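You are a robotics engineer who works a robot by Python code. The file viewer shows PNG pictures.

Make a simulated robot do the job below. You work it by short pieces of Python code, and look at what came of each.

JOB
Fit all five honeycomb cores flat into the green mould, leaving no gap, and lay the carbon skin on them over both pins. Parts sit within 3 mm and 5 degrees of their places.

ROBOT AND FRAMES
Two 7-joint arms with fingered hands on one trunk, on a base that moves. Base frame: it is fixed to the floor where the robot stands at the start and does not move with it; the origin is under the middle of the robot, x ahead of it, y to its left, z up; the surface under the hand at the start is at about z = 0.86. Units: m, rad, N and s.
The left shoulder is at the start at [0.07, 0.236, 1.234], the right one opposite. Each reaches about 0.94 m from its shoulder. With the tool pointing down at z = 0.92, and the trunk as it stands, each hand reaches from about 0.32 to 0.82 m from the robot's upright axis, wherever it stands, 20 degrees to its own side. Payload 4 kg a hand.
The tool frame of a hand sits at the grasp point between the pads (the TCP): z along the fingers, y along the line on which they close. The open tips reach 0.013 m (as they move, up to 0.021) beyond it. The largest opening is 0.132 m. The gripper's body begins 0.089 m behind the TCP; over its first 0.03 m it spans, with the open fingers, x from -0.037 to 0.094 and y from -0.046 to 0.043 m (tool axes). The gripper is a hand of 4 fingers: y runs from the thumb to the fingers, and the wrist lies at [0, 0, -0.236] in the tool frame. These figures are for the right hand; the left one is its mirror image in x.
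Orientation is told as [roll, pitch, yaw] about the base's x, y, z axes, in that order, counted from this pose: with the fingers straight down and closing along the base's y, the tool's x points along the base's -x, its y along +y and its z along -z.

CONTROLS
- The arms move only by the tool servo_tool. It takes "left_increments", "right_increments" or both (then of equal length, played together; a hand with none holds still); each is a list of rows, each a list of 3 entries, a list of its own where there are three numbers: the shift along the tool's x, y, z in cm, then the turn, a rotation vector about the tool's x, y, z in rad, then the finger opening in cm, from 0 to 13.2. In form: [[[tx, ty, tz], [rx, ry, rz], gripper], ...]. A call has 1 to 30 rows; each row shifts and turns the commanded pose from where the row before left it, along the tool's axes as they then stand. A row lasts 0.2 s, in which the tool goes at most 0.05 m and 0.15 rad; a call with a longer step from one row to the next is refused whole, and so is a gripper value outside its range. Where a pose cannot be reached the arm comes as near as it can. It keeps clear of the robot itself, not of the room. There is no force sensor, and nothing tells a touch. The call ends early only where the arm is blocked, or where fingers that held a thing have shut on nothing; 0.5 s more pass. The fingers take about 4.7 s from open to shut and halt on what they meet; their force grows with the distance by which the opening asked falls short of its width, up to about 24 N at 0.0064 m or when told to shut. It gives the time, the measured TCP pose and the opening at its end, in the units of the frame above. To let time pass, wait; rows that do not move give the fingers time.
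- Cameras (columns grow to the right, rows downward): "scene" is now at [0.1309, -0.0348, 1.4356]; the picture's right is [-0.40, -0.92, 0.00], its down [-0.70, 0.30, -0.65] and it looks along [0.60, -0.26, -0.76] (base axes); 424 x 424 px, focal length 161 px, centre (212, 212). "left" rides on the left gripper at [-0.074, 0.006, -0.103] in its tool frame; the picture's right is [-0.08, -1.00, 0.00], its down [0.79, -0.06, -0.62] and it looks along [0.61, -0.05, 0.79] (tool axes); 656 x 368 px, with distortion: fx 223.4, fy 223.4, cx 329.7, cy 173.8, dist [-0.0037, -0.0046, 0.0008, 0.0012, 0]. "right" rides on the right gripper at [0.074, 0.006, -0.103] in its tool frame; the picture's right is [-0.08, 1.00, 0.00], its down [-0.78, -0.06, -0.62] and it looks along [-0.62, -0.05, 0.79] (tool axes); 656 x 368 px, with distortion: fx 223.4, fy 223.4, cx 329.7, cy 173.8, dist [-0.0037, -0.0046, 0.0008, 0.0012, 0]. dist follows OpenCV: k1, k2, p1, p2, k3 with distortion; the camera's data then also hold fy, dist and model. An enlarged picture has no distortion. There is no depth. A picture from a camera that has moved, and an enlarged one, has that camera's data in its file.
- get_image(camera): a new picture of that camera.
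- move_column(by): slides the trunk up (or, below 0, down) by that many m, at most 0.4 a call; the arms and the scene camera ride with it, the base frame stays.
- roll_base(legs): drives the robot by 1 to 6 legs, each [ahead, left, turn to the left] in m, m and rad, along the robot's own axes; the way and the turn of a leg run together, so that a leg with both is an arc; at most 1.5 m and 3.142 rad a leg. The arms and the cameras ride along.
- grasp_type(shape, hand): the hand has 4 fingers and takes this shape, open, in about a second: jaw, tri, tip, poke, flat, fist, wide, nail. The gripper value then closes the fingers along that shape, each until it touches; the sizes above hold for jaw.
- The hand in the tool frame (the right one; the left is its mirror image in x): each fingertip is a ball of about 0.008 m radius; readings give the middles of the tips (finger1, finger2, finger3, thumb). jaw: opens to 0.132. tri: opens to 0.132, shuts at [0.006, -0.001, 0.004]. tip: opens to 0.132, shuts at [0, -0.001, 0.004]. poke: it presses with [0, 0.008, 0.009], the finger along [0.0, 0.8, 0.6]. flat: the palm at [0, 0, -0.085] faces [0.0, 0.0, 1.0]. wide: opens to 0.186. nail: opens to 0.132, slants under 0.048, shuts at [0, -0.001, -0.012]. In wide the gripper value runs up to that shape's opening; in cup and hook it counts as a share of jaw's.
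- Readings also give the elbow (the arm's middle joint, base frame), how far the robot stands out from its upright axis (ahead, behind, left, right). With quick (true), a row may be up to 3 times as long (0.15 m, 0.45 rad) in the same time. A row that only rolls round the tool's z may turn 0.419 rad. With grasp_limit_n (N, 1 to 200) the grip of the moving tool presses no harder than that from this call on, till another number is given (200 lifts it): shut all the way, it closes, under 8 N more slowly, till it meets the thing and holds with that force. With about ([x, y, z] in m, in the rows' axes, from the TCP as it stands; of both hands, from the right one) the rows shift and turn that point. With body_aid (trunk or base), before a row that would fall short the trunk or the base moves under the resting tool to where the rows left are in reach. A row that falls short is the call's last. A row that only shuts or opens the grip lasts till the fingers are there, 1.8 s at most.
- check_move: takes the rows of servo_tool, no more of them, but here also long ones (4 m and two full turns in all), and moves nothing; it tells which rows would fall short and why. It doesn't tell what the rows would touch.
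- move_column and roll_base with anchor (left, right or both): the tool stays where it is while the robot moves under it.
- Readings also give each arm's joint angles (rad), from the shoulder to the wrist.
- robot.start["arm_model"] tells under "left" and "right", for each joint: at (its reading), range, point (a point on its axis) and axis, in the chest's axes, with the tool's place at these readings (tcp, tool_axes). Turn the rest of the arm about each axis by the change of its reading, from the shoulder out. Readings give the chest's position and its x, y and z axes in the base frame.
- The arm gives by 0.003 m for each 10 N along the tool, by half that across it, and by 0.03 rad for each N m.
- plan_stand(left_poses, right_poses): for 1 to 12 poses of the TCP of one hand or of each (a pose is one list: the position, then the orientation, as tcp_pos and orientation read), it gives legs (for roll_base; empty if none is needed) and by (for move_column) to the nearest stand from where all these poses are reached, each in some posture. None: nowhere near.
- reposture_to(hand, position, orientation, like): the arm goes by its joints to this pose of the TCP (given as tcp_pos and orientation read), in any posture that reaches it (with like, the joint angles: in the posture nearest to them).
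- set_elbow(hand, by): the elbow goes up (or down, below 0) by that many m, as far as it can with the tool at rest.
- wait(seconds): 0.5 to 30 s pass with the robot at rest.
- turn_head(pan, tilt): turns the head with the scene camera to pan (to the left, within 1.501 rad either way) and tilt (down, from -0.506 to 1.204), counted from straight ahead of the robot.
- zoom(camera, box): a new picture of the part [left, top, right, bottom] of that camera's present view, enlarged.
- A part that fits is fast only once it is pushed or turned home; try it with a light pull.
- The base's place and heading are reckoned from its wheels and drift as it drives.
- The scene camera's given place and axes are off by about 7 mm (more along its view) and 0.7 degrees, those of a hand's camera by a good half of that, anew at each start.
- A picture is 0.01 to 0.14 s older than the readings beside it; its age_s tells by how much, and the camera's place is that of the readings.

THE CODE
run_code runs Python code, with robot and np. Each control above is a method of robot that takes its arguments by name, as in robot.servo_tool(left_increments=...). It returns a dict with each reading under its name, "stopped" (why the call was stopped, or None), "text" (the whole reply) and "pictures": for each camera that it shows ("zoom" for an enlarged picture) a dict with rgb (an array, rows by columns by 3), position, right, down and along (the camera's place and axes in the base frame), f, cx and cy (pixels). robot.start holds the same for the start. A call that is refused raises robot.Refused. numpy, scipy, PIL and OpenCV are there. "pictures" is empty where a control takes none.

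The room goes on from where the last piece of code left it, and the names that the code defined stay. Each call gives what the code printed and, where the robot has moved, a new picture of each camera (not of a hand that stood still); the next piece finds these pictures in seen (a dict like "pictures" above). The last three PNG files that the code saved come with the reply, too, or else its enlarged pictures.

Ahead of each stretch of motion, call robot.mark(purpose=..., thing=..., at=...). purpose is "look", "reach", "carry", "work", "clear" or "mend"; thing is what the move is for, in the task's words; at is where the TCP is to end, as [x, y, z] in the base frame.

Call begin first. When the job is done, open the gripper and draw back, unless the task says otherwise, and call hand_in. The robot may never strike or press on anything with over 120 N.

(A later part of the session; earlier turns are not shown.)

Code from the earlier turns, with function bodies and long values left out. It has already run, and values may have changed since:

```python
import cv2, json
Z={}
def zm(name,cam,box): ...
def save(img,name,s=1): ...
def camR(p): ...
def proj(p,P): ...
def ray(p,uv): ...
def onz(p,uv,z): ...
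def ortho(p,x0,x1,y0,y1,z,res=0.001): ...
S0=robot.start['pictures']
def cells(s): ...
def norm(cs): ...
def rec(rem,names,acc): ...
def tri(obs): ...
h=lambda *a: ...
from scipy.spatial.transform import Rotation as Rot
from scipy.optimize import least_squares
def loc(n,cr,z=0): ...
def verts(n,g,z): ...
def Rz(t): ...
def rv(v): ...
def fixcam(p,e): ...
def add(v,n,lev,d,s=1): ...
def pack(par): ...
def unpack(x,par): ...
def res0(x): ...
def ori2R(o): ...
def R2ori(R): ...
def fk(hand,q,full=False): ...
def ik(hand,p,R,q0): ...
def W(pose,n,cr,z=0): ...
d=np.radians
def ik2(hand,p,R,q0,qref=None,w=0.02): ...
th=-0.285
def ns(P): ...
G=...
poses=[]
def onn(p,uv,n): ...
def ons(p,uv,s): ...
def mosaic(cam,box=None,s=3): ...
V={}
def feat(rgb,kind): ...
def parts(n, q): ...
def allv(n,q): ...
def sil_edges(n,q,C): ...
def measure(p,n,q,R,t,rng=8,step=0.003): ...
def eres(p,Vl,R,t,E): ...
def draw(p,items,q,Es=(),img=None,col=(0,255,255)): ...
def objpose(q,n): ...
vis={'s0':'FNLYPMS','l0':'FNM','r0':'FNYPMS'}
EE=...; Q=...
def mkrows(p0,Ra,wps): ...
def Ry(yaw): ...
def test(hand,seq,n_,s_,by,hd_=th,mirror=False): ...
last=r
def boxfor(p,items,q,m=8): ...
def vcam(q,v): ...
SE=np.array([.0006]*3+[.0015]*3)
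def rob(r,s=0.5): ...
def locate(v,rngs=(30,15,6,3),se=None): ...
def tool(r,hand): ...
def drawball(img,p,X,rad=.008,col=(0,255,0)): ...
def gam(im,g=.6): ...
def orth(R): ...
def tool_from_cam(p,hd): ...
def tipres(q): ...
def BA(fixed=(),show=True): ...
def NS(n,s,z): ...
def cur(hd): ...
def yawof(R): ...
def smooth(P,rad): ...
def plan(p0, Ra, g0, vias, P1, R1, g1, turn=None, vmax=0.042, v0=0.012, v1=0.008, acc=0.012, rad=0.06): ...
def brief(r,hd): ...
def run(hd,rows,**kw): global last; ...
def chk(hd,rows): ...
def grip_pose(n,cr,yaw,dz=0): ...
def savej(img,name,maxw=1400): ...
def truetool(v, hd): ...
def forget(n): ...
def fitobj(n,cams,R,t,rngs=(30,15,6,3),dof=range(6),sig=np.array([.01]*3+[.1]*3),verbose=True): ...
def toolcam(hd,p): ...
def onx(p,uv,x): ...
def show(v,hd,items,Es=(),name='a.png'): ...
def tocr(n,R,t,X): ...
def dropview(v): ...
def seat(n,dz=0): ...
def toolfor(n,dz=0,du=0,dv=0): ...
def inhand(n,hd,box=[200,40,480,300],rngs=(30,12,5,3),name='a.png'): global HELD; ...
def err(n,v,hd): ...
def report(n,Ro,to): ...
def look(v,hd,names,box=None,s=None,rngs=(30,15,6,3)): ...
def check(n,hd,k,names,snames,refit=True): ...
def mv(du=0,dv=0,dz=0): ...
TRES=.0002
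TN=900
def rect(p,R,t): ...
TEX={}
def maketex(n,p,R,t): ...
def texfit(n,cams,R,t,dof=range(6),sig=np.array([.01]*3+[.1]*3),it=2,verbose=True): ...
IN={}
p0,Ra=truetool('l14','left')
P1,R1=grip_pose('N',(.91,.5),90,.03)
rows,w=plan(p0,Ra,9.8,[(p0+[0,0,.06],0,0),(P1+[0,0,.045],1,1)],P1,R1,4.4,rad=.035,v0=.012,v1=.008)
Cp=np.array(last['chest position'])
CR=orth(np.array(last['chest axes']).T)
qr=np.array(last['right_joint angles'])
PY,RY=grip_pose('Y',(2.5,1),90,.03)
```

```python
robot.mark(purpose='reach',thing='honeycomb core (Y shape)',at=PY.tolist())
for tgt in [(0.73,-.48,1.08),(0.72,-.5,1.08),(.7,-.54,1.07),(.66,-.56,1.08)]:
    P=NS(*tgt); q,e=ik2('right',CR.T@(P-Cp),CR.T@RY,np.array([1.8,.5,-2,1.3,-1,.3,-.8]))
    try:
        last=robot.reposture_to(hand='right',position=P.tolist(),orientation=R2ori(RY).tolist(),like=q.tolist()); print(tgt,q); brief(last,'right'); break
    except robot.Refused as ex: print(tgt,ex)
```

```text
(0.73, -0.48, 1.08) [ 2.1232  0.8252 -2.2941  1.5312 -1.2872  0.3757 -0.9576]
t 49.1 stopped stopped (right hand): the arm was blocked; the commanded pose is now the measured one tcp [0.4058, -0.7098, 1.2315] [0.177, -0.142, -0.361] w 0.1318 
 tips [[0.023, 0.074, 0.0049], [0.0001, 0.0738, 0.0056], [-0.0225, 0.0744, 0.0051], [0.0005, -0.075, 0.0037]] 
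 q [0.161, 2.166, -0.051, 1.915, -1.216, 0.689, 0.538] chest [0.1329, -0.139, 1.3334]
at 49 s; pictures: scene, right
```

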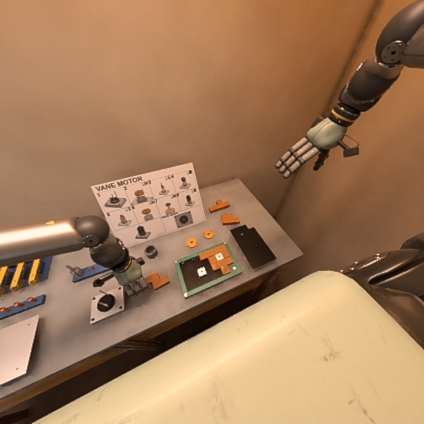

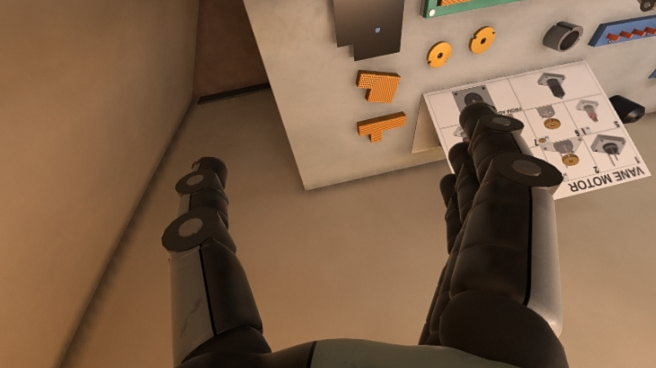

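```python
print(last['text'])
pr=fixcam(seen['right'],Q['cr'])
print('floor line',ns(onz(pr,[(197,101),(193,0),(270,86)],0)))
print('elbow',ns(last['right_elbow']))
print('corner',ns(onn(pr,[(130,225),(60,365)],1.07)))
save(gam(robot.start['pictures']['left']['rgb'],.6),'a.png',2)
pl=robot.get_image(camera='left')['pictures']['left']; save(gam(pl['rgb'],.6),'b.png',1.5)
save(gam(mosaic('scene',[250,0,424,424],3)['rgb'],.6),'c.png',.8)
```

```text
time_s: 49.1
left_tcp_pos: [0.5688, -0.1205, 0.9143]
left_orientation: [0.004, 0.005, 1.386]
left_grip_width: 0.0432
left_shape: jaw
left_fingertips: [[-0.0229, 0.0298, 0.0048], [0.0011, 0.0291, 0.005], [0.0227, 0.03, 0.0051], [-0.0002, -0.0315, 0.0043]]
left_joint angles: [1.616, 0.565, -1.988, 2.046, -1.196, -0.143, -0.033]
left_elbow: [0.5978, 0.1383, 1.3359]
right_tcp_pos: [0.4058, -0.7098, 1.2315]
right_orientation: [0.177, -0.142, -0.361]
right_grip_width: 0.1318
right_shape: jaw
right_fingertips: [[0.023, 0.074, 0.0049], [0.0001, 0.0738, 0.0056], [-0.0225, 0.0744, 0.0051], [0.0005, -0.075, 0.0037]]
right_joint angles: [0.161, 2.166, -0.051, 1.915, -1.216, 0.689, 0.538]
right_elbow: [0.0513, -0.6604, 1.5293]
trunk travel left (down, up): [-0.814, 0.126]
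robot x, y, heading: [0.1288, -0.1394, -0.27]
stands out: [0.492, 0.288, 0.473, 0.603]
chest position: [0.1329, -0.139, 1.3334]
chest axes: [[0.9623, -0.272, -0.0042], [0.272, 0.9623, -0.0001], [0.0041, -0.0011, 1.0]]
head pan, tilt: [-0.41, 0.859]
stopped (right hand): the arm was blocked; the commanded pose is now the measured one
floor line [[ 1.0479 -1.1877  0.    ]
 [ 0.6078 -0.9635  0.    ]
 [ 1.0503 -0.758   0.    ]]
elbow [[ 0.2349 -0.6193  1.5293]]
corner [[ 1.07   -1.2429  0.8075]
 [ 1.07   -1.2529  1.1782]]
at 49 s; pictures: a.png, b.png, c.png
```

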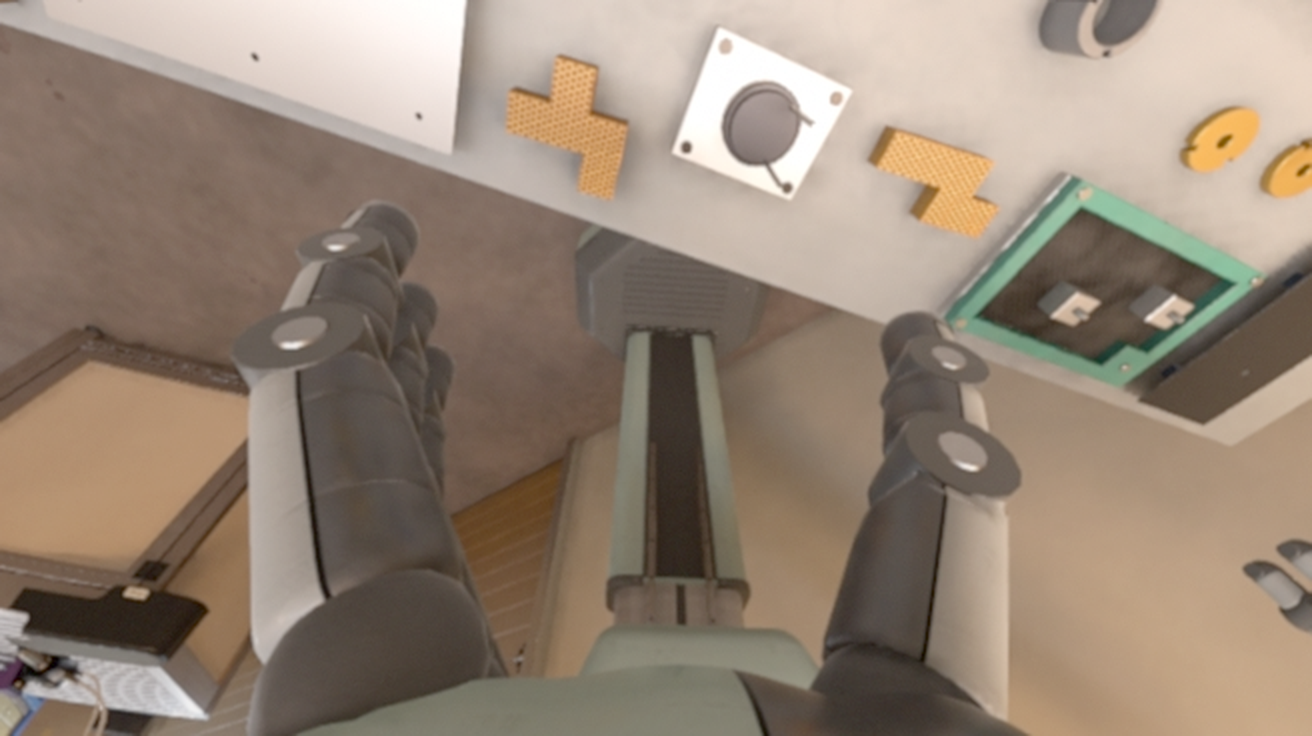

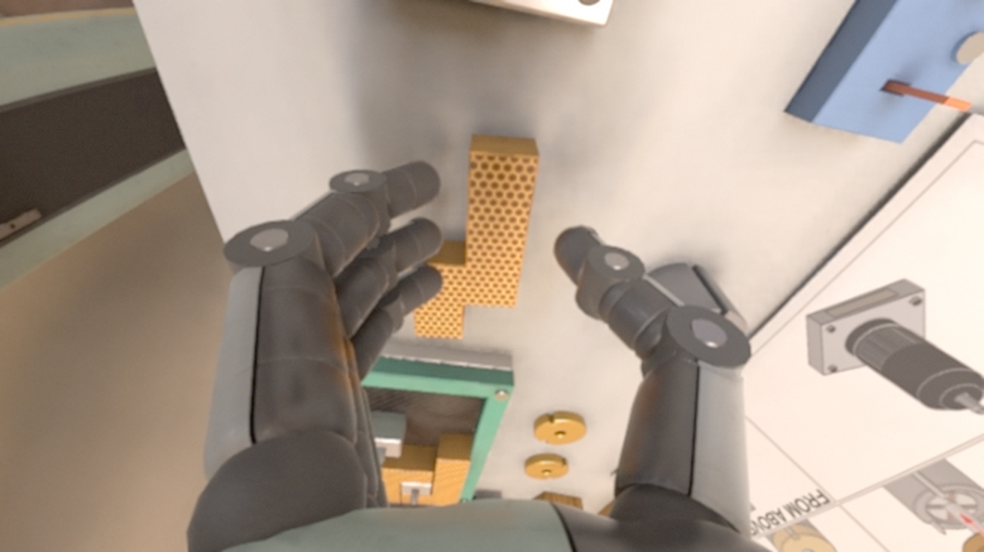

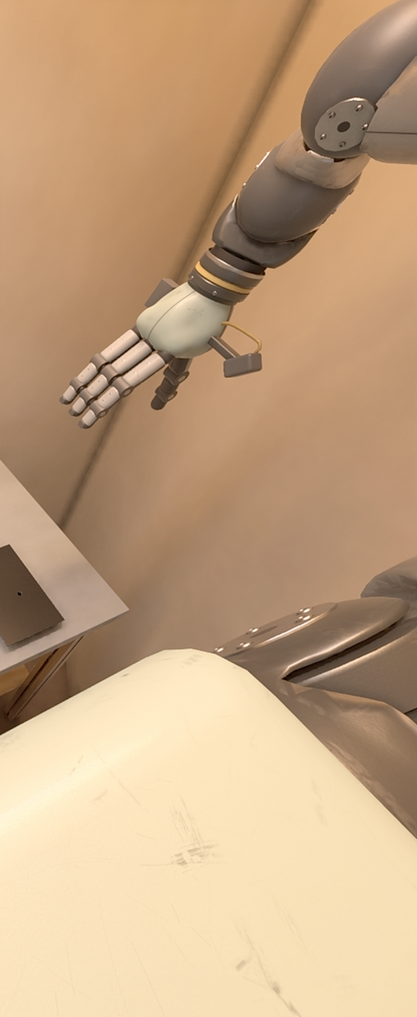

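```python
def rawcam(v,raw): return {**raw,**{a:vcam(Q,v)[a] for a in ('position','right','down','along')}}
l0=rawcam('l0',S0['left'])
A=np.vstack([ns(onz(l0,np.array([(830,311),(725,365),(618,424),(580,440)])/2,0)),ns(onz(pr,[(197,101),(195,50),(193,0)],0))])[:,:2]; print(A)
k_,c_=np.polyfit(A[:,0],A[:,1],1); print(k_,c_,A[:,1]-np.polyval([k_,c_],A[:,0]))
def wall(P): X=ns(P); return (X[:,1]-(k_*X[:,0]+c_))/np.hypot(1,k_)
qe=np.array([2.1232,0.8252,-2.2941,1.5312,-1.2872,0.3757,-0.9576])
print('old path',np.array([wall(CR@fk('right',qr+(qe-qr)*a,1)[2][3]+Cp)[0] for a in np.linspace(0,1,11)]).round(3))
qn=np.array(last['right_joint angles'])
for dn,ds,dh in [(-.02,0,.26),(-.03,.02,.3),(-.03,0,.35),(-.03,.03,.26)]:
    C2=Cp+NS(dn,ds,0); R2_=Rz(dh)@CR
    q,e=ik2('right',R2_.T@(NS(.73,-.48,1.08)-C2),R2_.T@RY,np.array([1.8,.5,-2,1.3,-1,.3,-.8]))
    print((dn,ds,dh),np.array([wall(R2_@fk('right',qn+(q-qn)*a,1)[2][3]+C2)[0] for a in np.linspace(0,1,11)]).round(3))
    for nm,hd,p,yaw in poses[4:]:
        o=[]
        for dz in (0,.07):
            q0=np.array([1.8,.3,-2,1.5,-1,.3,-2.1+yaw-th if hd=='left' else 1.0-(yaw-th)])
            q,e=ik2(hd,R2_.T@(p+[0,0,dz]-C2),R2_.T@Ry(yaw),q0); o+=[round(e,3),wall(R2_@fk(hd,q,1)[2][3]+C2)[0].round(2)]
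        print('  ',nm,q.round(2),[float(a) for a in o])
pb=rawcam('l0',Z['lB'])
for z in (.1,.2,.25,.3): print(z,(onz(pb,[(152,97),(157,235),(240,298),(480,258),(510,160),(205,50),(185,45),(162,70)],z)[:,:2]-Q['odo'][:2]).round(2).tolist())
sb=mosaic('scene',[110,300,240,390],6); save(gam(sb['rgb'],.45),'a.png',1.5)
```

```text
[[ 0.029  -0.5574]
 [-0.3099 -0.3324]
 [-0.754  -0.0596]
 [-0.9071  0.062 ]
 [ 1.0479 -1.1877]
 [ 0.7969 -1.059 ]
 [ 0.6078 -0.9635]]
-0.6471410101335002 -0.538185702860154 [-0.0004  0.0052 -0.0094  0.0132  0.0287 -0.0052 -0.032 ]
old path [0.163 0.093 0.041 0.01  0.004 0.018 0.05  0.094 0.141 0.186 0.225]
(-0.02, 0, 0.26) [0.149 0.112 0.09  0.082 0.087 0.103 0.127 0.153 0.179 0.201 0.214]
   Ypick [ 1.67  0.82 -2.1   0.99 -1.22  0.3  -1.11] [0.0, 0.39, 0.0, 0.38]
   Yput [ 1.86  0.82 -2.15  2.46 -1.19 -0.15  0.25] [0.0, 0.38, 0.0, 0.37]
   Npick [ 1.78  0.17 -2.07  1.77 -1.08  0.12 -0.16] [0.0, 0.93, 0.0, 0.93]
   Nput [ 1.77 -0.29 -1.97  1.45 -1.14  0.25 -0.09] [0.0, 0.81, 0.0, 0.81]
   Ppick [ 1.74  1.14 -2.04  1.61 -1.26  0.06 -0.56] [0.0, 0.28, 0.0, 0.27]
   Pput [ 1.85  0.57 -2.1   2.27 -1.13 -0.05  1.89] [0.0, 0.46, 0.0, 0.45]
   Spick [-0.28  1.96 -0.29  2.26 -0.89 -0.05 -2.21] [0.0, 0.13, 0.0, 0.17]
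   Sput [ 1.86  0.83 -2.13  2.37 -1.19 -0.1   0.16] [0.0, 0.37, 0.0, 0.37]
(-0.03, 0.02, 0.3) [0.178 0.14  0.117 0.108 0.112 0.128 0.151 0.176 0.201 0.22  0.231]
   Ypick [ 1.66  0.88 -2.09  0.93 -1.23  0.31 -1.18] [0.0, 0.41, 0.0, 0.39]
   Yput [ 1.86  0.97 -2.15  2.48 -1.23 -0.16  0.17] [0.0, 0.36, 0.0, 0.35]
   Npick [ 1.77  0.06 -2.05  1.67 -1.09  0.16 -0.18] [0.0, 0.92, 0.0, 0.92]
   Nput [ 1.66 -0.38 -1.86  1.25 -1.29  0.18 -0.23] [0.003, 0.8, 0.002, 0.8]
   Ppick [ 1.73  1.22 -2.01  1.57 -1.28  0.05 -0.64] [0.0, 0.29, 0.0, 0.27]
   Pput [ 1.85  0.7  -2.12  2.3  -1.16 -0.07  1.83] [0.0, 0.45, 0.0, 0.45]
   Spick [-0.09  1.97 -0.53  2.22 -0.85 -0.02 -2.28] [0.0, 0.18, 0.0, 0.18]
   Sput [ 1.86  0.97 -2.13  2.38 -1.23 -0.12  0.08] [0.0, 0.36, 0.0, 0.35]
(-0.03, 0, 0.35) [0.184 0.146 0.122 0.112 0.116 0.13  0.152 0.178 0.202 0.221 0.232]
   Ypick [ 1.68  0.96 -2.08  1.03 -1.24  0.27 -1.13] [0.0, 0.39, 0.0, 0.37]
   Yput [ 1.82  0.97 -2.1   2.49 -1.26 -0.17  0.24] [0.0, 0.37, 0.002, 0.37]
   Npick [ 1.77  0.04 -2.05  1.64 -1.09  0.17 -0.24] [0.0, 0.91, 0.0, 0.9]
   Nput [ 1.64 -0.38 -1.83  1.25 -1.32  0.15 -0.29] [0.003, 0.79, 0.002, 0.79]
   Ppick [ 1.71  1.28 -1.97  1.63 -1.3   0.03 -0.59] [0.0, 0.28, 0.0, 0.27]
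   Pput [ 1.85  0.7  -2.12  2.31 -1.16 -0.08  1.89] [0.0, 0.46, 0.0, 0.46]
   Spick [ 0.01  1.97 -0.63  2.27 -0.84 -0.04 -2.24] [0.0, 0.18, 0.0, 0.18]
   Sput [ 1.86  0.97 -2.13  2.4  -1.23 -0.13  0.15] [0.0, 0.37, 0.0, 0.37]
(-0.03, 0.03, 0.26) [0.169 0.132 0.109 0.101 0.107 0.123 0.146 0.173 0.199 0.22  0.234]
   Ypick [ 1.65  0.8  -2.11  0.85 -1.23  0.36 -1.22] [0.0, 0.42, 0.0, 0.4]
   Yput [ 1.86  0.95 -2.15  2.46 -1.23 -0.15  0.13] [0.0, 0.35, 0.0, 0.35]
   Npick [ 1.77  0.08 -2.05  1.7  -1.09  0.15 -0.14] [0.0, 0.93, 0.0, 0.93]
   Nput [ 1.75 -0.38 -1.96  1.3  -1.17  0.27 -0.13] [0.001, 0.8, 0.001, 0.8]
   Ppick [ 1.73  1.16 -2.03  1.53 -1.27  0.08 -0.66] [0.0, 0.29, 0.0, 0.28]
   Pput [ 1.85  0.68 -2.11  2.28 -1.15 -0.06  1.8 ] [0.0, 0.44, 0.0, 0.44]
   Spick [-0.19  1.97 -0.41  2.19 -0.86  0.   -2.3 ] [0.0, 0.17, 0.0, 0.18]
   Sput [ 1.86  0.95 -2.13  2.36 -1.22 -0.11  0.04] [0.0, 0.35, 0.0, 0.35]
0.1 [[0.08, 0.28], [-0.18, 0.28], [-0.31, 0.14], [-0.19, -0.28], [0.01, -0.29], [0.16, 0.2], [0.16, 0.23], [0.12, 0.26]]
0.2 [[0.13, 0.26], [-0.11, 0.26], [-0.22, 0.13], [-0.11, -0.25], [0.07, -0.25], [0.2, 0.19], [0.21, 0.21], [0.17, 0.25]]
0.25 [[0.15, 0.25], [-0.07, 0.25], [-0.18, 0.13], [-0.08, -0.23], [0.09, -0.24], [0.22, 0.18], [0.23, 0.21], [0.19, 0.24]]
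0.3 [[0.18, 0.24], [-0.03, 0.25], [-0.14, 0.13], [-0.04, -0.21], [0.12, -0.22], [0.24, 0.18], [0.25, 0.2], [0.21, 0.23]]
at 49 s; pictures: a.png
```

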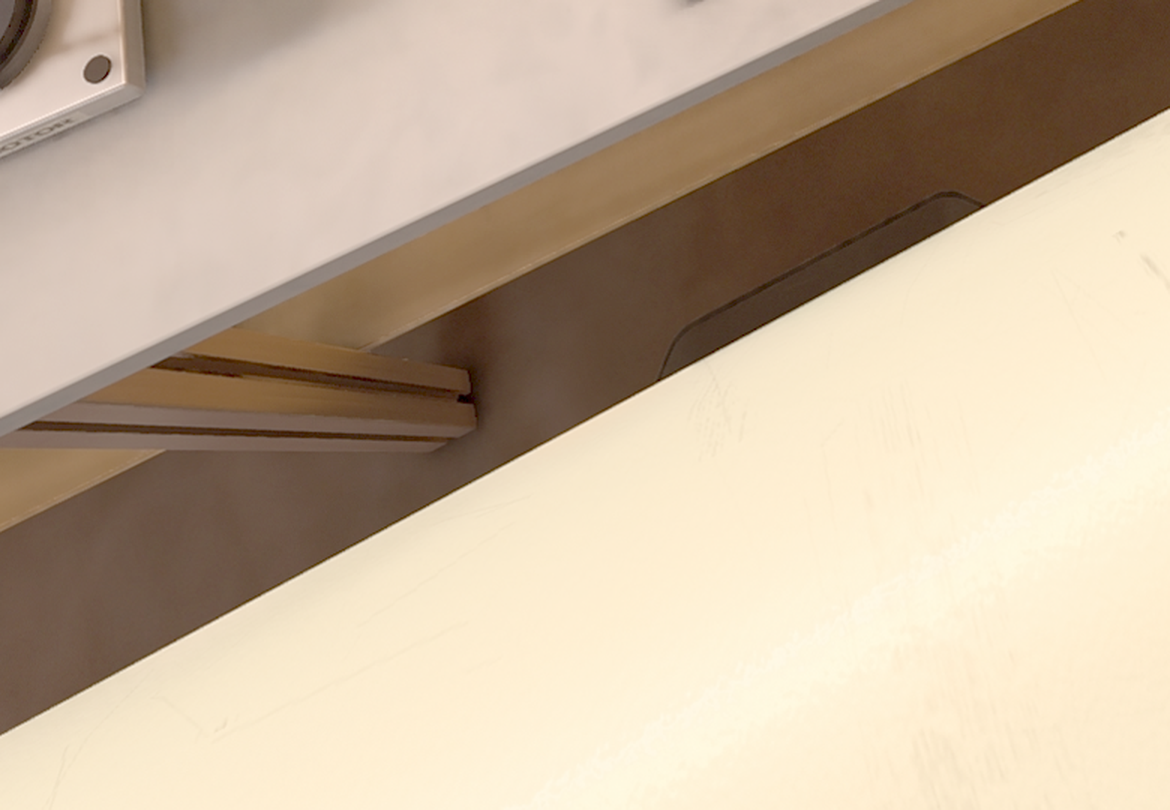

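```python
look('s16','scene','MSPY'); print(ns(vcam(Q,'s15')['position']),ns(vcam(Q,'s16')['position']),ns(vcam(Q,'s9')['position']),ns(vcam(Q,'s1')['position']),'elbow',wall(last['right_elbow']))
PP={}
for n,(hd,a,b,y1,y2) in G.items():
    PP[n+'pick']=(hd,W(Q[n],n,a,.884),Q[n][2]+d(y1)); PP[n+'put']=(hd,W(Q['M'],'M',b,.90),Q['M'][2]+d(y2))
def evalstand(dn,ds,dh,dzc,verbose=False):
    C2=Cp+NS(dn,ds,dzc); R2_=Rz(dh)@CR; out={}
    for nm in ('Ypick','Yput','Nput','Ppick','Pput','Spick'):
        hd,p,yaw=PP[nm]
        q0=np.array([1.8,.3,-2,1.5,-1,.3,-2.1+yaw-th]) if hd=='left' else np.array([-.8,2.3,.3,1.8,-.8,.3,1.0-(yaw-th)])
        q,e=ik(hd,R2_.T@(p-C2),R2_.T@Ry(yaw),q0); out[nm]=round(float(e),2)
        if verbose: print(nm,q.round(2),round(e,3),wall(R2_@fk(hd,q,1)[2][3]+C2).round(2))
    return out
for dh in (.2,.3,.4):
    for dzc in (-.1,-.2,-.3):
        for dn,ds in ((-.03,0),(-.03,.03)): print(dn,ds,dh,dzc,evalstand(dn,ds,dh,dzc))
```

```text
s16 [-0.4 -1.1 -1.8 -1.2 -0.1  0.4] {'M': (277, 0.26), 'S': (126, 0.18), 'P': (102, 0.16), 'Y': (116, 0.15)}
[[ 0.2872 -0.131   1.5416]] [[ 0.2887 -0.1298  1.5412]] [[ 0.286  -0.1293  1.5394]] [[ 0.2896 -0.1342  1.5389]] elbow [0.0595]
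-0.03 0 0.2 -0.1 {'Ypick': 0.1, 'Yput': 0.0, 'Nput': 0.0, 'Ppick': 0.0, 'Pput': 0.17, 'Spick': 0.0}
-0.03 0.03 0.2 -0.1 {'Ypick': 0.08, 'Yput': 0.0, 'Nput': 0.0, 'Ppick': 0.0, 'Pput': 0.07, 'Spick': 0.0}
-0.03 0 0.2 -0.2 {'Ypick': 0.0, 'Yput': 0.03, 'Nput': 0.0, 'Ppick': 0.0, 'Pput': 0.04, 'Spick': 0.0}
-0.03 0.03 0.2 -0.2 {'Ypick': 0.0, 'Yput': 0.06, 'Nput': 0.0, 'Ppick': 0.0, 'Pput': 0.0, 'Spick': 0.0}
-0.03 0 0.2 -0.3 {'Ypick': 0.06, 'Yput': 0.0, 'Nput': 0.0, 'Ppick': 0.0, 'Pput': 0.03, 'Spick': 0.0}
-0.03 0.03 0.2 -0.3 {'Ypick': 0.05, 'Yput': 0.0, 'Nput': 0.0, 'Ppick': 0.0, 'Pput': 0.0, 'Spick': 0.0}
-0.03 0 0.3 -0.1 {'Ypick': 0.0, 'Yput': 0.06, 'Nput': 0.0, 'Ppick': 0.0, 'Pput': 0.04, 'Spick': 0.0}
-0.03 0.03 0.3 -0.1 {'Ypick': 0.0, 'Yput': 0.09, 'Nput': 0.02, 'Ppick': 0.0, 'Pput': 0.0, 'Spick': 0.0}
-0.03 0 0.3 -0.2 {'Ypick': 0.0, 'Yput': 0.12, 'Nput': 0.0, 'Ppick': 0.0, 'Pput': 0.0, 'Spick': 0.0}
-0.03 0.03 0.3 -0.2 {'Ypick': 0.0, 'Yput': 0.16, 'Nput': 0.01, 'Ppick': 0.0, 'Pput': 0.0, 'Spick': 0.0}
-0.03 0 0.3 -0.3 {'Ypick': 0.0, 'Yput': 0.05, 'Nput': 0.0, 'Ppick': 0.0, 'Pput': 0.0, 'Spick': 0.0}
-0.03 0.03 0.3 -0.3 {'Ypick': 0.0, 'Yput': 0.08, 'Nput': 0.01, 'Ppick': 0.0, 'Pput': 0.0, 'Spick': 0.0}
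-0.03 0 0.4 -0.1 {'Ypick': 0.0, 'Yput': 0.15, 'Nput': 0.06, 'Ppick': 0.0, 'Pput': 0.0, 'Spick': 0.0}
-0.03 0.03 0.4 -0.1 {'Ypick': 0.0, 'Yput': 0.17, 'Nput': 0.14, 'Ppick': 0.0, 'Pput': 0.0, 'Spick': 0.0}
-0.03 0 0.4 -0.2 {'Ypick': 0.0, 'Yput': 0.21, 'Nput': 0.05, 'Ppick': 0.0, 'Pput': 0.0, 'Spick': 0.0}
-0.03 0.03 0.4 -0.2 {'Ypick': 0.0, 'Yput': 0.24, 'Nput': 0.13, 'Ppick': 0.0, 'Pput': 0.04, 'Spick': 0.0}
-0.03 0 0.4 -0.3 {'Ypick': 0.0, 'Yput': 0.14, 'Nput': 0.04, 'Ppick': 0.0, 'Pput': 0.0, 'Spick': 0.0}
-0.03 0.03 0.4 -0.3 {'Ypick': 0.0, 'Yput': 0.17, 'Nput': 0.11, 'Ppick': 0.0, 'Pput': 0.0, 'Spick': 0.0}
at 49 s; pictures: 438_zoom.png, 439_zoom.png, 440_zoom.png
```

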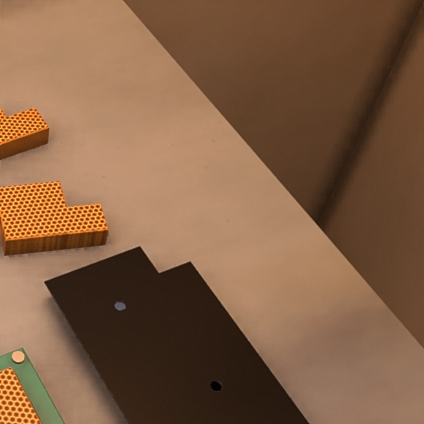

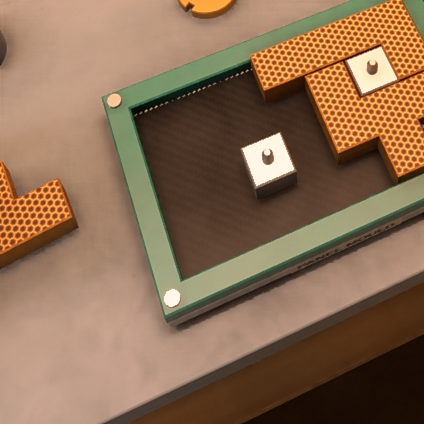

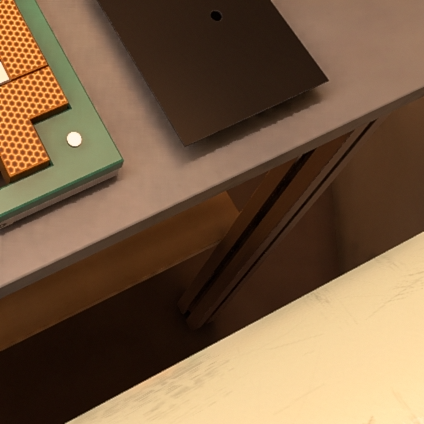

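```python
# shelf edge from two stands
pa=rawcam('s16',sb); pb=rawcam('s0',Z['sU'])
for z in (.15,.2,.25,.3,.35,.4): print(z,ns(onz(pa,np.array([(600,243)])/1.5,z))[0,0].round(3),ns(onz(pb,np.array([(1300-848,248)])/2,z))[0,0].round(3),'base front',ns(onz(pa,np.array([(800,258)])/1.5,z))[0,0].round(3))
def worst(C2,R2_,p):
    sh=R2_@np.array([.066,-.234,0])+C2; wr=p+[0,0,.236]; D=np.linalg.norm(wr-sh); a=(wr-sh)/D; r=np.sqrt(max(.355**2-D*D/4,0))
    u=np.cross(a,[0,0,1]); u/=np.linalg.norm(u); v=np.cross(a,u); t=np.linspace(0,6.28,60)[:,None]
    return wall((sh+wr)/2+r*(np.cos(t)*u+np.sin(t)*v)).min()
for dn,ds,dh in [(-.025,.02,.45)]:
    C2=Cp+NS(dn,ds,0); R2_=Rz(dh)@CR
    for tgt in [(.78,-.46,1.1),(.8,-.48,1.14),(.76,-.44,1.16)]:
        q,e=ik2('right',R2_.T@(NS(*tgt)-C2),R2_.T@RY,np.array([1.8,.5,-2,1.3,-1,.3,-.8])); path=[fk('right',qn+(q-qn)*a,1) for a in np.linspace(0,1,11)]
        print(tgt,q.round(2),round(e,3),np.array([wall(R2_@p[2][3]+C2)[0] for p in path]).round(3)); print(ns(np.array([R2_@p[0]+C2 for p in path])).round(2).T)
for dn,ds,dh in [(-.01,.02,.08),(-.015,.03,.08),(-.02,.02,.15)]:
    C2=Cp+NS(dn,ds,0); R2_=Rz(dh)@CR; print(dn,ds,dh)
    for nm in ('Ypick','Yput','Nput','Ppick','Pput','Spick','Sput'):
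        hd,p,yaw=PP[nm]; o=[]
        for dz in (.07,0):
            q0=np.array([1.8,.3,-2,1.5,-1,.3,-2.1+yaw-th if hd=='left' else 1.0-(yaw-th)])
            q,e=ik2(hd,R2_.T@(p+[0,0,dz]-C2),R2_.T@Ry(yaw),q0); o+=[round(e,3),wall(R2_@fk(hd,q,1)[2][3]+C2)[0].round(2)]
        print('  ',nm,q.round(2),[float(a) for a in o],worst(C2,R2_,p).round(3))
```

```text
0.15 0.504 0.533 base front 0.433
0.2 0.496 0.517 base front 0.428
0.25 0.488 0.501 base front 0.423
0.3 0.481 0.486 base front 0.418
0.35 0.473 0.47 base front 0.412
0.4 0.465 0.454 base front 0.407
(0.78, -0.46, 1.1) [ 2.42  1.31 -2.55  1.34 -1.45  0.25 -1.18] 0.498 [0.251 0.213 0.189 0.18  0.184 0.2   0.224 0.25  0.275 0.296 0.308]
[[ 0.72  0.73  0.73  0.73  0.73  0.74  0.75  0.76  0.78  0.8   0.82]
 [-0.32 -0.37 -0.41 -0.42 -0.42 -0.4  -0.39 -0.38 -0.38 -0.41 -0.45]
 [ 1.24  1.22  1.18  1.14  1.1   1.07  1.04  1.02  1.02  1.04  1.07]]
(0.8, -0.48, 1.14) [ 2.44  1.25 -2.55  1.19 -1.45  0.29 -1.29] 0.635 [0.251 0.213 0.189 0.182 0.189 0.207 0.233 0.261 0.288 0.308 0.319]
[[ 0.72  0.73  0.74  0.74  0.75  0.76  0.77  0.78  0.8   0.83  0.85]
 [-0.32 -0.37 -0.41 -0.42 -0.42 -0.41 -0.39 -0.39 -0.39 -0.42 -0.47]
 [ 1.24  1.22  1.19  1.15  1.1   1.07  1.04  1.03  1.04  1.06  1.1 ]]
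(0.76, -0.44, 1.16) [ 2.5   1.27 -2.55  1.41 -1.45  0.28 -1.09] 0.936 [0.251 0.212 0.188 0.18  0.187 0.205 0.231 0.259 0.284 0.303 0.312]
[[ 0.72  0.73  0.73  0.73  0.73  0.74  0.75  0.77  0.79  0.81  0.83]
 [-0.32 -0.37 -0.4  -0.4  -0.39 -0.37 -0.35 -0.34 -0.34 -0.36 -0.41]
 [ 1.24  1.22  1.19  1.15  1.11  1.08  1.06  1.05  1.05  1.07  1.11]]
-0.01 0.02 0.08
   Ypick [ 1.47  0.46 -2.09  0.61 -1.15  0.39 -1.24] [0.0, 0.4, 0.0, 0.42] 0.313
   Yput [ 1.62  0.64 -2.11  2.26 -1.14 -0.29  0.07] [0.0, 0.36, 0.0, 0.36] 0.202
   Nput [ 1.6  -0.13 -2.01  1.53 -1.13  0.05  0.01] [0.0, 0.85, 0.0, 0.85] 0.31
   Ppick [ 1.52  0.86 -1.96  1.41 -1.15  0.04 -0.64] [0.0, 0.28, 0.0, 0.29] 0.208
   Pput [ 1.64  0.39 -2.09  2.08 -1.1  -0.18  1.72] [0.0, 0.44, 0.0, 0.45] 0.289
   Spick [ 1.33  1.34 -1.77  2.05 -1.2  -0.25 -2.39] [0.0, 0.12, 0.0, 0.13] 0.068
   Sput [ 1.62  0.63 -2.09  2.17 -1.13 -0.23 -0.01] [0.0, 0.36, 0.0, 0.36] 0.22
-0.015 0.03 0.08
   Ypick [ 1.47  0.43 -2.17  0.54 -1.12  0.48 -1.25] [0.0, 0.41, 0.001, 0.44] 0.323
   Yput [ 1.61  0.68 -2.1   2.26 -1.15 -0.29  0.03] [0.0, 0.35, 0.0, 0.35] 0.201
   Nput [ 1.59 -0.16 -2.    1.48 -1.14  0.06 -0.01] [0.0, 0.84, 0.0, 0.85] 0.308
   Ppick [ 1.52  0.86 -1.95  1.37 -1.15  0.05 -0.68] [0.0, 0.28, 0.0, 0.29] 0.213
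   Pput [ 1.64  0.43 -2.09  2.08 -1.11 -0.18  1.69] [0.0, 0.43, 0.0, 0.44] 0.287
   Spick [ 1.32  1.35 -1.76  2.02 -1.2  -0.23 -2.42] [0.0, 0.12, 0.0, 0.13] 0.073
   Sput [ 1.62  0.67 -2.09  2.17 -1.14 -0.23 -0.05] [0.0, 0.35, 0.0, 0.36] 0.218
-0.02 0.02 0.15
   Ypick [ 1.47  0.57 -2.04  0.66 -1.16  0.35 -1.25] [0.0, 0.4, 0.0, 0.42] 0.313
   Yput [ 1.6   0.74 -2.1   2.28 -1.16 -0.31  0.06] [0.0, 0.36, 0.0, 0.36] 0.202
   Nput [ 1.58 -0.22 -1.99  1.42 -1.15  0.07 -0.08] [0.0, 0.83, 0.0, 0.83] 0.31
   Ppick [ 1.51  0.96 -1.93  1.43 -1.16  0.02 -0.65] [0.0, 0.28, 0.0, 0.29] 0.209
   Pput [ 1.63  0.48 -2.09  2.11 -1.12 -0.19  1.72] [0.0, 0.44, 0.0, 0.45] 0.289
   Spick [ 1.17  1.43 -1.62  2.05 -1.2  -0.25 -2.4 ] [0.0, 0.12, 0.0, 0.13] 0.071
   Sput [ 1.61  0.73 -2.08  2.2  -1.15 -0.25 -0.01] [0.0, 0.36, 0.0, 0.36] 0.219
at 49 s; pictures: none, as the robot has not moved
```

```python
def legfor(dn,ds,dh):
    hd_=last['robot x, y, heading'][2]; D=Rz(-hd_-dh/2)@NS(dn,ds,0)*(dh/2)/np.sin(dh/2); return [float(D[0]),float(D[1]),float(dh)]
robot.mark(purpose='mend',thing='right arm clear of the side wall',at=NS(.72,-.33,1.23).tolist())
last=robot.roll_base(legs=[legfor(-.03,.02,.42)],anchor='left'); print(last['text'])
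Cp=np.array(last['chest position']); CR=orth(np.array(last['chest axes']).T); qn=np.array(last['right_joint angles'])
def board(P):
    X=ns(P); return ((.787+(X[:,2]-.861)*.555)-X[:,0])*.874
for pc in [(.52,-.38,1.09),(.50,-.42,1.07),(.55,-.45,1.08)]:
    P=CR@np.array([pc[0],pc[1],0])+Cp; P[2]=pc[2]; Rt=Rz(.32)@RY
    q,e=ik2('right',CR.T@(P-Cp),CR.T@Rt,np.array([1.8,.5,-2,1.3,-1,.3,-.8])); path=[fk('right',qn+(q-qn)*a,1) for a in np.linspace(0,1,11)]
    print(pc,q.round(2),round(e,3),'wall',np.array([wall(CR@p[2][3]+Cp)[0] for p in path]).round(3)); print(ns(np.array([CR@p[0]+Cp for p in path])).round(2).T)
    hp=np.array([[0,-.085,.013],[.04,.085,.013],[-.04,.085,.013],[.11,0,-.1]])
    print('board',np.array([board((hp@p[1].T+p[0])@CR.T+Cp).min() for p in path]).round(3))
```

```text
time_s: 53.5
left_tcp_pos: [0.5683, -0.1242, 0.9151]
left_orientation: [0.006, 0.006, 1.378]
left_grip_width: 0.0432
left_shape: jaw
left_fingertips: [[-0.0229, 0.0298, 0.0048], [0.0011, 0.0291, 0.005], [0.0227, 0.03, 0.0051], [-0.0002, -0.0315, 0.0043]]
left_joint angles: [1.583, -0.052, -1.93, 1.501, -1.206, 0.042, -0.344]
left_elbow: [0.4912, 0.1323, 1.3261]
right_tcp_pos: [0.5888, -0.5239, 1.2321]
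right_orientation: [0.181, -0.142, 0.055]
right_grip_width: 0.1318
right_shape: jaw
right_fingertips: [[0.023, 0.074, 0.0049], [0.0001, 0.0738, 0.0056], [-0.0225, 0.0744, 0.0051], [0.0005, -0.075, 0.0037]]
right_joint angles: [0.155, 2.164, -0.047, 1.913, -1.215, 0.689, 0.539]
right_elbow: [0.2476, -0.6208, 1.5288]
trunk travel left (down, up): [-0.814, 0.126]
robot x, y, heading: [0.1051, -0.1124, 0.139]
stands out: [0.529, 0.288, 0.296, 0.606]
chest position: [0.1092, -0.1137, 1.3349]
chest axes: [[0.9904, 0.1379, -0.0029], [-0.1379, 0.9904, 0.0019], [0.0031, -0.0015, 1.0]]
head pan, tilt: [-0.41, 0.859]
(0.52, -0.38, 1.09) [ 2.22  0.92 -2.31  1.72 -1.32  0.34 -0.78] 0.0 wall [0.233 0.198 0.182 0.184 0.203 0.236 0.276 0.318 0.358 0.391 0.412]
[[ 0.71  0.71  0.7   0.7   0.7   0.7   0.7   0.7   0.71  0.73  0.77]
 [-0.34 -0.36 -0.37 -0.34 -0.3  -0.26 -0.22 -0.19 -0.18 -0.18 -0.21]
 [ 1.23  1.2   1.16  1.12  1.09  1.06  1.05  1.04  1.05  1.06  1.09]]
board [0.209 0.191 0.167 0.14  0.116 0.098 0.086 0.078 0.07  0.061 0.052]
(0.5, -0.42, 1.07) [ 2.19  1.04 -2.29  1.73 -1.35  0.27 -0.88] 0.0 wall [0.233 0.198 0.18  0.178 0.192 0.218 0.252 0.289 0.325 0.355 0.377]
[[ 0.71  0.71  0.7   0.7   0.7   0.7   0.7   0.71  0.72  0.74  0.77]
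 [-0.34 -0.37 -0.38 -0.36 -0.33 -0.3  -0.26 -0.23 -0.22 -0.23 -0.26]
 [ 1.23  1.2   1.16  1.12  1.09  1.06  1.04  1.03  1.03  1.04  1.07]]
board [0.209 0.192 0.169 0.143 0.118 0.097 0.081 0.07  0.061 0.052 0.044]
(0.55, -0.45, 1.08) [ 2.14  0.92 -2.32  1.46 -1.33  0.36 -1.04] 0.0 wall [0.233 0.199 0.183 0.185 0.204 0.235 0.275 0.318 0.359 0.393 0.418]
[[ 0.71  0.71  0.71  0.71  0.72  0.72  0.73  0.74  0.76  0.79  0.82]
 [-0.34 -0.37 -0.38 -0.37 -0.34 -0.3  -0.26 -0.23 -0.22 -0.23 -0.26]
 [ 1.23  1.2   1.16  1.12  1.08  1.05  1.03  1.02  1.02  1.04  1.08]]
board [ 0.209  0.186  0.158  0.127  0.096  0.07   0.05   0.034  0.02   0.007 -0.002]
at 54 s; pictures: scene, right, left
```

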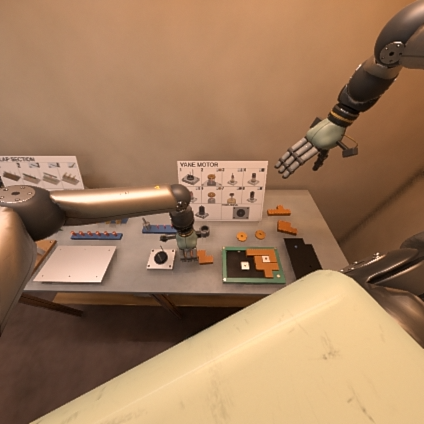

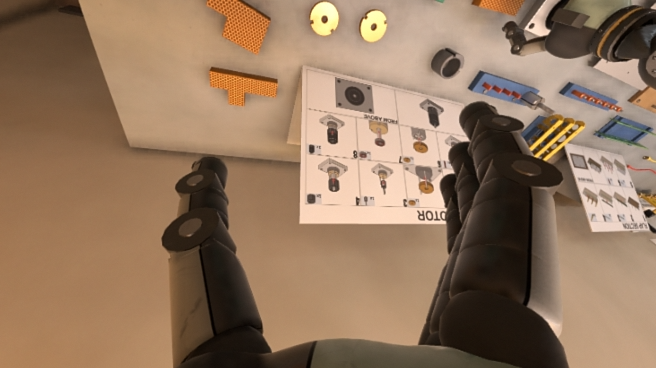

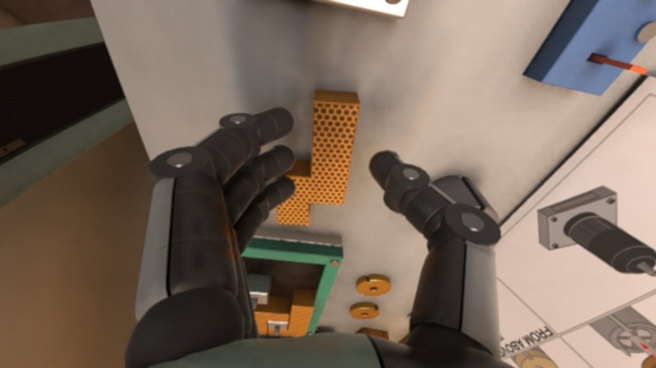

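```python
robot.mark(purpose='reach',thing='honeycomb core (Y shape)',at=PY.tolist())
for pc in [(.49,-.38,1.075),(.50,-.38,1.09)]:
    P=CR@np.array([pc[0],pc[1],0])+Cp; P[2]=pc[2]; Rt=Rz(.32)@RY
    q,e=ik2('right',CR.T@(P-Cp),CR.T@Rt,np.array([1.8,.5,-2,1.3,-1,.3,-.8])); path=[fk('right',qn+(q-qn)*a,1) for a in np.linspace(0,1,21)]
    wl=min(wall(CR@p[2][3]+Cp)[0] for p in path); bd=min(board((hp@p[1].T+p[0])@CR.T+Cp).min() for p in path); print(pc,q,e,wl,bd)
    if e>.01 or wl<.16 or bd<.055: continue
    try:
        last=robot.reposture_to(hand='right',position=P.tolist(),orientation=R2ori(Rt).tolist(),like=q.tolist()); brief(last,'right'); print(wall(last['right_elbow'])); break
    except robot.Refused as ex: print(ex)
```

```text
(0.49, -0.38, 1.075) [ 2.2107  1.0056 -2.2858  1.8415 -1.3353  0.2723 -0.7407] 0.00018082228670811184 0.1778171858062205 0.0689170190924311
t 59.1 stopped None tcp [0.6465, -0.4222, 1.075] [0.002, -0.003, 1.627] w 0.1318 
 tips [[0.023, 0.074, 0.0049], [0.0001, 0.0738, 0.0056], [-0.0225, 0.0744, 0.0051], [0.0005, -0.075, 0.0037]] 
 q [2.171, 1.038, -2.21, 1.854, -1.384, 0.251, -0.745] chest [0.1097, -0.1126, 1.3351]
[0.3828]
at 59 s; pictures: scene, right
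```

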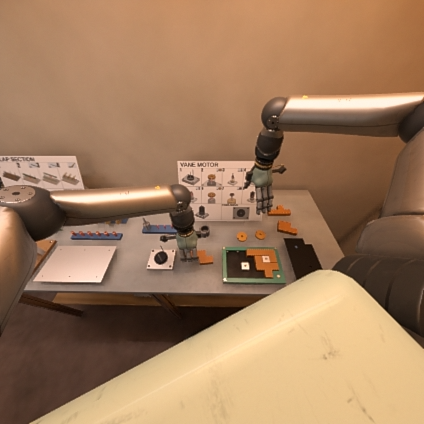

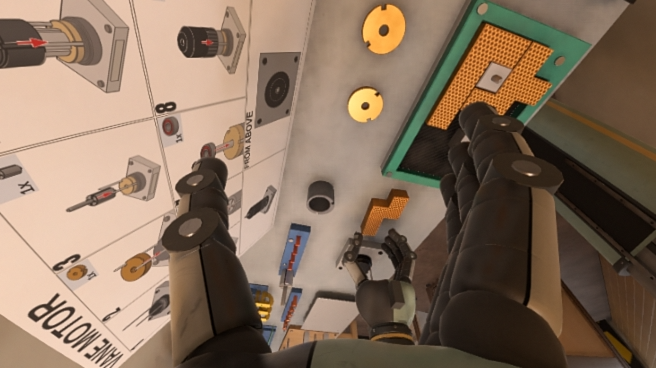

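```python
last=robot.roll_base(legs=[legfor(.024,.012,-.32)],anchor='left'); print(last['text'])
Cp=np.array(last['chest position']); CR=orth(np.array(last['chest axes']).T); print(ns(Cp),wall(last['right_elbow']))
def look(v,hd,names,box=None,s=None,rngs=None,se=None):
    p=robot.get_image(camera=hd)['pictures'][hd]
    if box is None: box=boxfor(p,[(n,*objpose(Q,n)) for n in names],Q,15)
    V[v]=tomap(mosaic(hd,box,s or (6 if hd=='scene' else 3))); vis[v]=names; Q['e'+v]=np.zeros(6)
    locate(v,rngs=rngs or ((30,15,6,3) if hd!='scene' else (8,4,3)),se=se)
    if hd!='scene': t,R=truetool(v,hd); print('tool',t,R2ori(R)); return t,R
ODO=(np.eye(3),np.zeros(3))
def tomap(p):
    p=dict(p); p['position']=ODO[0]@p['position']+ODO[1]
    for k in ('right','down','along'): p[k]=ODO[0]@p[k]
    return p
look('s17','scene','MSPY',rngs=(20,8,4,3),se=SE*10); look('l17','left','NM',box=[100,0,560,330],se=SE*10); look('r17','right','MPYS',box=[100,0,656,330],se=SE*10)
for v in ('s17','l17','r17'):
    a=vcam(Q,v); b=fixcam(V[v],Q['c'+v[0]]); R=camR(a)@camR(b).T; X=NS(.6,-.2,.9)
    print(v,Rot.from_matrix(R).as_rotvec(),R@(X-b['position'])+a['position']-X)
show('s17','scene',[(n,*IN[n]) for n in IN]+[(n,*objpose(Q,n)) for n in 'YPS'])
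```

```text
time_s: 62.1
left_tcp_pos: [0.5678, -0.1186, 0.9146]
left_orientation: [0.005, 0.004, 1.389]
left_grip_width: 0.0432
left_shape: jaw
left_fingertips: [[-0.0229, 0.0298, 0.0048], [0.0011, 0.0291, 0.005], [0.0227, 0.03, 0.0051], [-0.0002, -0.0315, 0.0043]]
left_joint angles: [1.576, 0.353, -1.923, 1.897, -1.229, -0.105, -0.059]
left_elbow: [0.588, 0.1478, 1.3257]
right_tcp_pos: [0.5512, -0.5679, 1.0741]
right_orientation: [0.002, -0.005, 1.318]
right_grip_width: 0.1318
right_shape: jaw
right_fingertips: [[0.023, 0.074, 0.0049], [0.0001, 0.0738, 0.0056], [-0.0225, 0.0744, 0.0051], [0.0005, -0.075, 0.0037]]
right_joint angles: [2.171, 1.04, -2.21, 1.85, -1.382, 0.251, -0.749]
right_elbow: [0.2839, -0.661, 1.4337]
trunk travel left (down, up): [-0.815, 0.125]
robot x, y, heading: [0.1312, -0.1064, -0.166]
stands out: [0.581, 0.288, 0.395, 0.606]
chest position: [0.1321, -0.1093, 1.3358]
chest axes: [[0.9858, -0.1678, -0.0033], [0.1678, 0.9858, 0.0014], [0.003, -0.0019, 1.0]]
head pan, tilt: [-0.41, 0.859]
[[ 0.1575 -0.0678  1.3358]] [0.2353]
s17 [-0.6  0.3 -0.9 -0.3 -1.3  0.1] {'M': (330, 0.27), 'S': (117, 0.11), 'P': (102, 0.19), 'Y': (116, 0.1)}
l17 [-1.2 -1.6 -1.  -1.7  0.8 -0. ] {'N': (99, 0.29), 'M': (144, 0.24)}
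tool [ 0.5668 -0.1167  0.9154] [0.0031 0.0061 1.3905]
r17 [ 0.7 -0.   0.9 -0.7 -0.  -1.2] {'M': (291, 0.3), 'P': (98, 0.24), 'Y': (116, 0.19), 'S': (83, 0.4)}
tool [ 0.5515 -0.5655  1.0752] [ 0.0019 -0.0067  1.3203]
s17 [ 0.001  -0.0003  0.0008] [-0.0001  0.0018  0.0003]
l17 [-0.0018 -0.0004  0.0005] [-0.0008  0.0018  0.0003]
r17 [ 0.0004 -0.0009  0.0009] [-0.0005  0.0008 -0.0006]
at 62 s; pictures: scene, right, left, a.png
```

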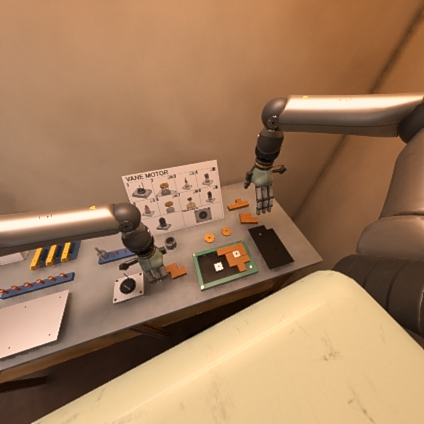

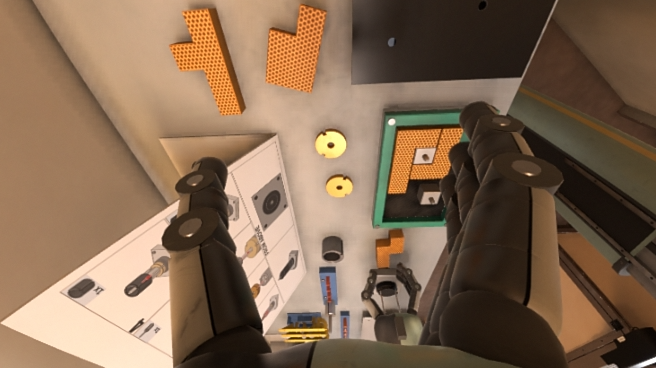

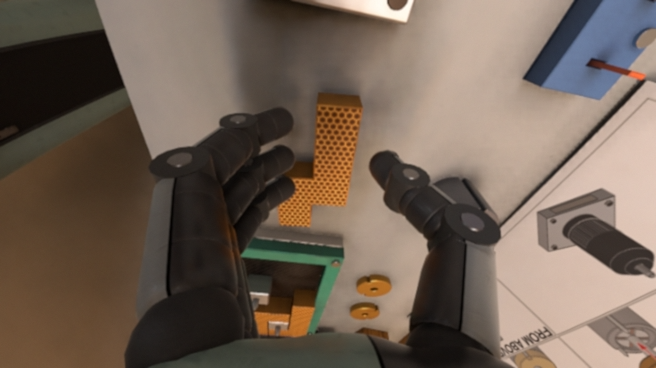

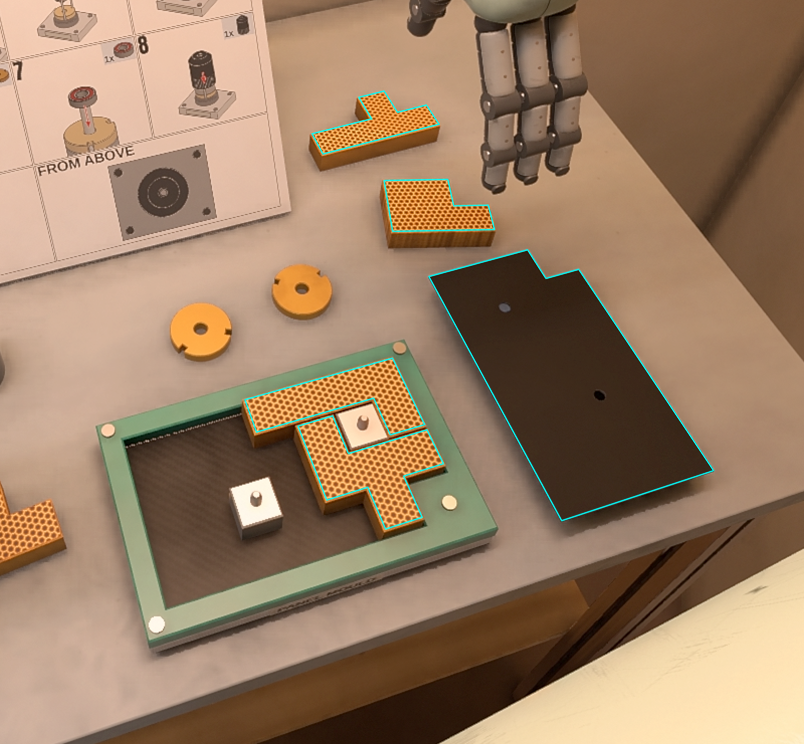

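```python
ODO=(np.eye(3),np.array([-.0005,.0015,0]))
def cur(hd):
    r=robot.get_image(camera=hd); return tool_from_cam(tomap(r['pictures'][hd]),hd)
p0,Ra=truetool('r17','right'); P1,R1=grip_pose('Y',(2.4,1),90,.03)
rows,w=plan(p0,Ra,13.2,[(P1+NS(-.01,0,.04),1,.9)],P1,R1,7.3,rad=.04,vmax=.03,v0=.01,v1=.007,acc=.008)
if chk('right',rows):
    robot.mark(purpose='reach',thing='honeycomb core (Y shape)',at=P1.tolist()); run('right',rows); print('wall',wall(last['right_elbow']))
    t,R=look('r18','right','YPM',box=[100,0,656,330]); print(P1,R2ori(R1))
    print(tocr('Y',*objpose(Q,'Y'),np.array(last['right_fingertips'])@R.T+t))
    show('r18','right',[(n,*objpose(Q,n)) for n in 'YP'],[EE['r18','Y']])
```

```text
11 every row is in reach
t 65.2 stopped None tcp [0.6954, -0.6375, 0.9158] [-0.003, 0.003, 1.308] w 0.0716 
 tips [[0.0232, 0.0439, 0.0054], [-0.0003, 0.0435, 0.0049], [-0.0228, 0.0436, 0.0046], [-0.0001, -0.0472, 0.0034]] 
 q [1.602, 0.613, -2.157, 0.869, -1.127, 0.37, -1.14] chest [0.1341, -0.1091, 1.3346]
wall [0.4002]
r18 [ 1.1  0.5  0.3  1.6  2.6 -0.3] {'Y': (108, 0.23), 'P': (59, 0.25), 'M': (138, 0.26)}
tool [ 0.6965 -0.6348  0.9156] [0.0003 0.0021 1.3079]
[ 0.6971 -0.6354  0.9147] [0.     0.     1.3076]
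[[ 94.76  74.56  25.51]
 [ 71.26  74.16  25.96]
 [ 48.76  74.27  26.21]
 [ 71.43 -16.54  27.43]]
at 65 s; pictures: scene, right, a.png
```

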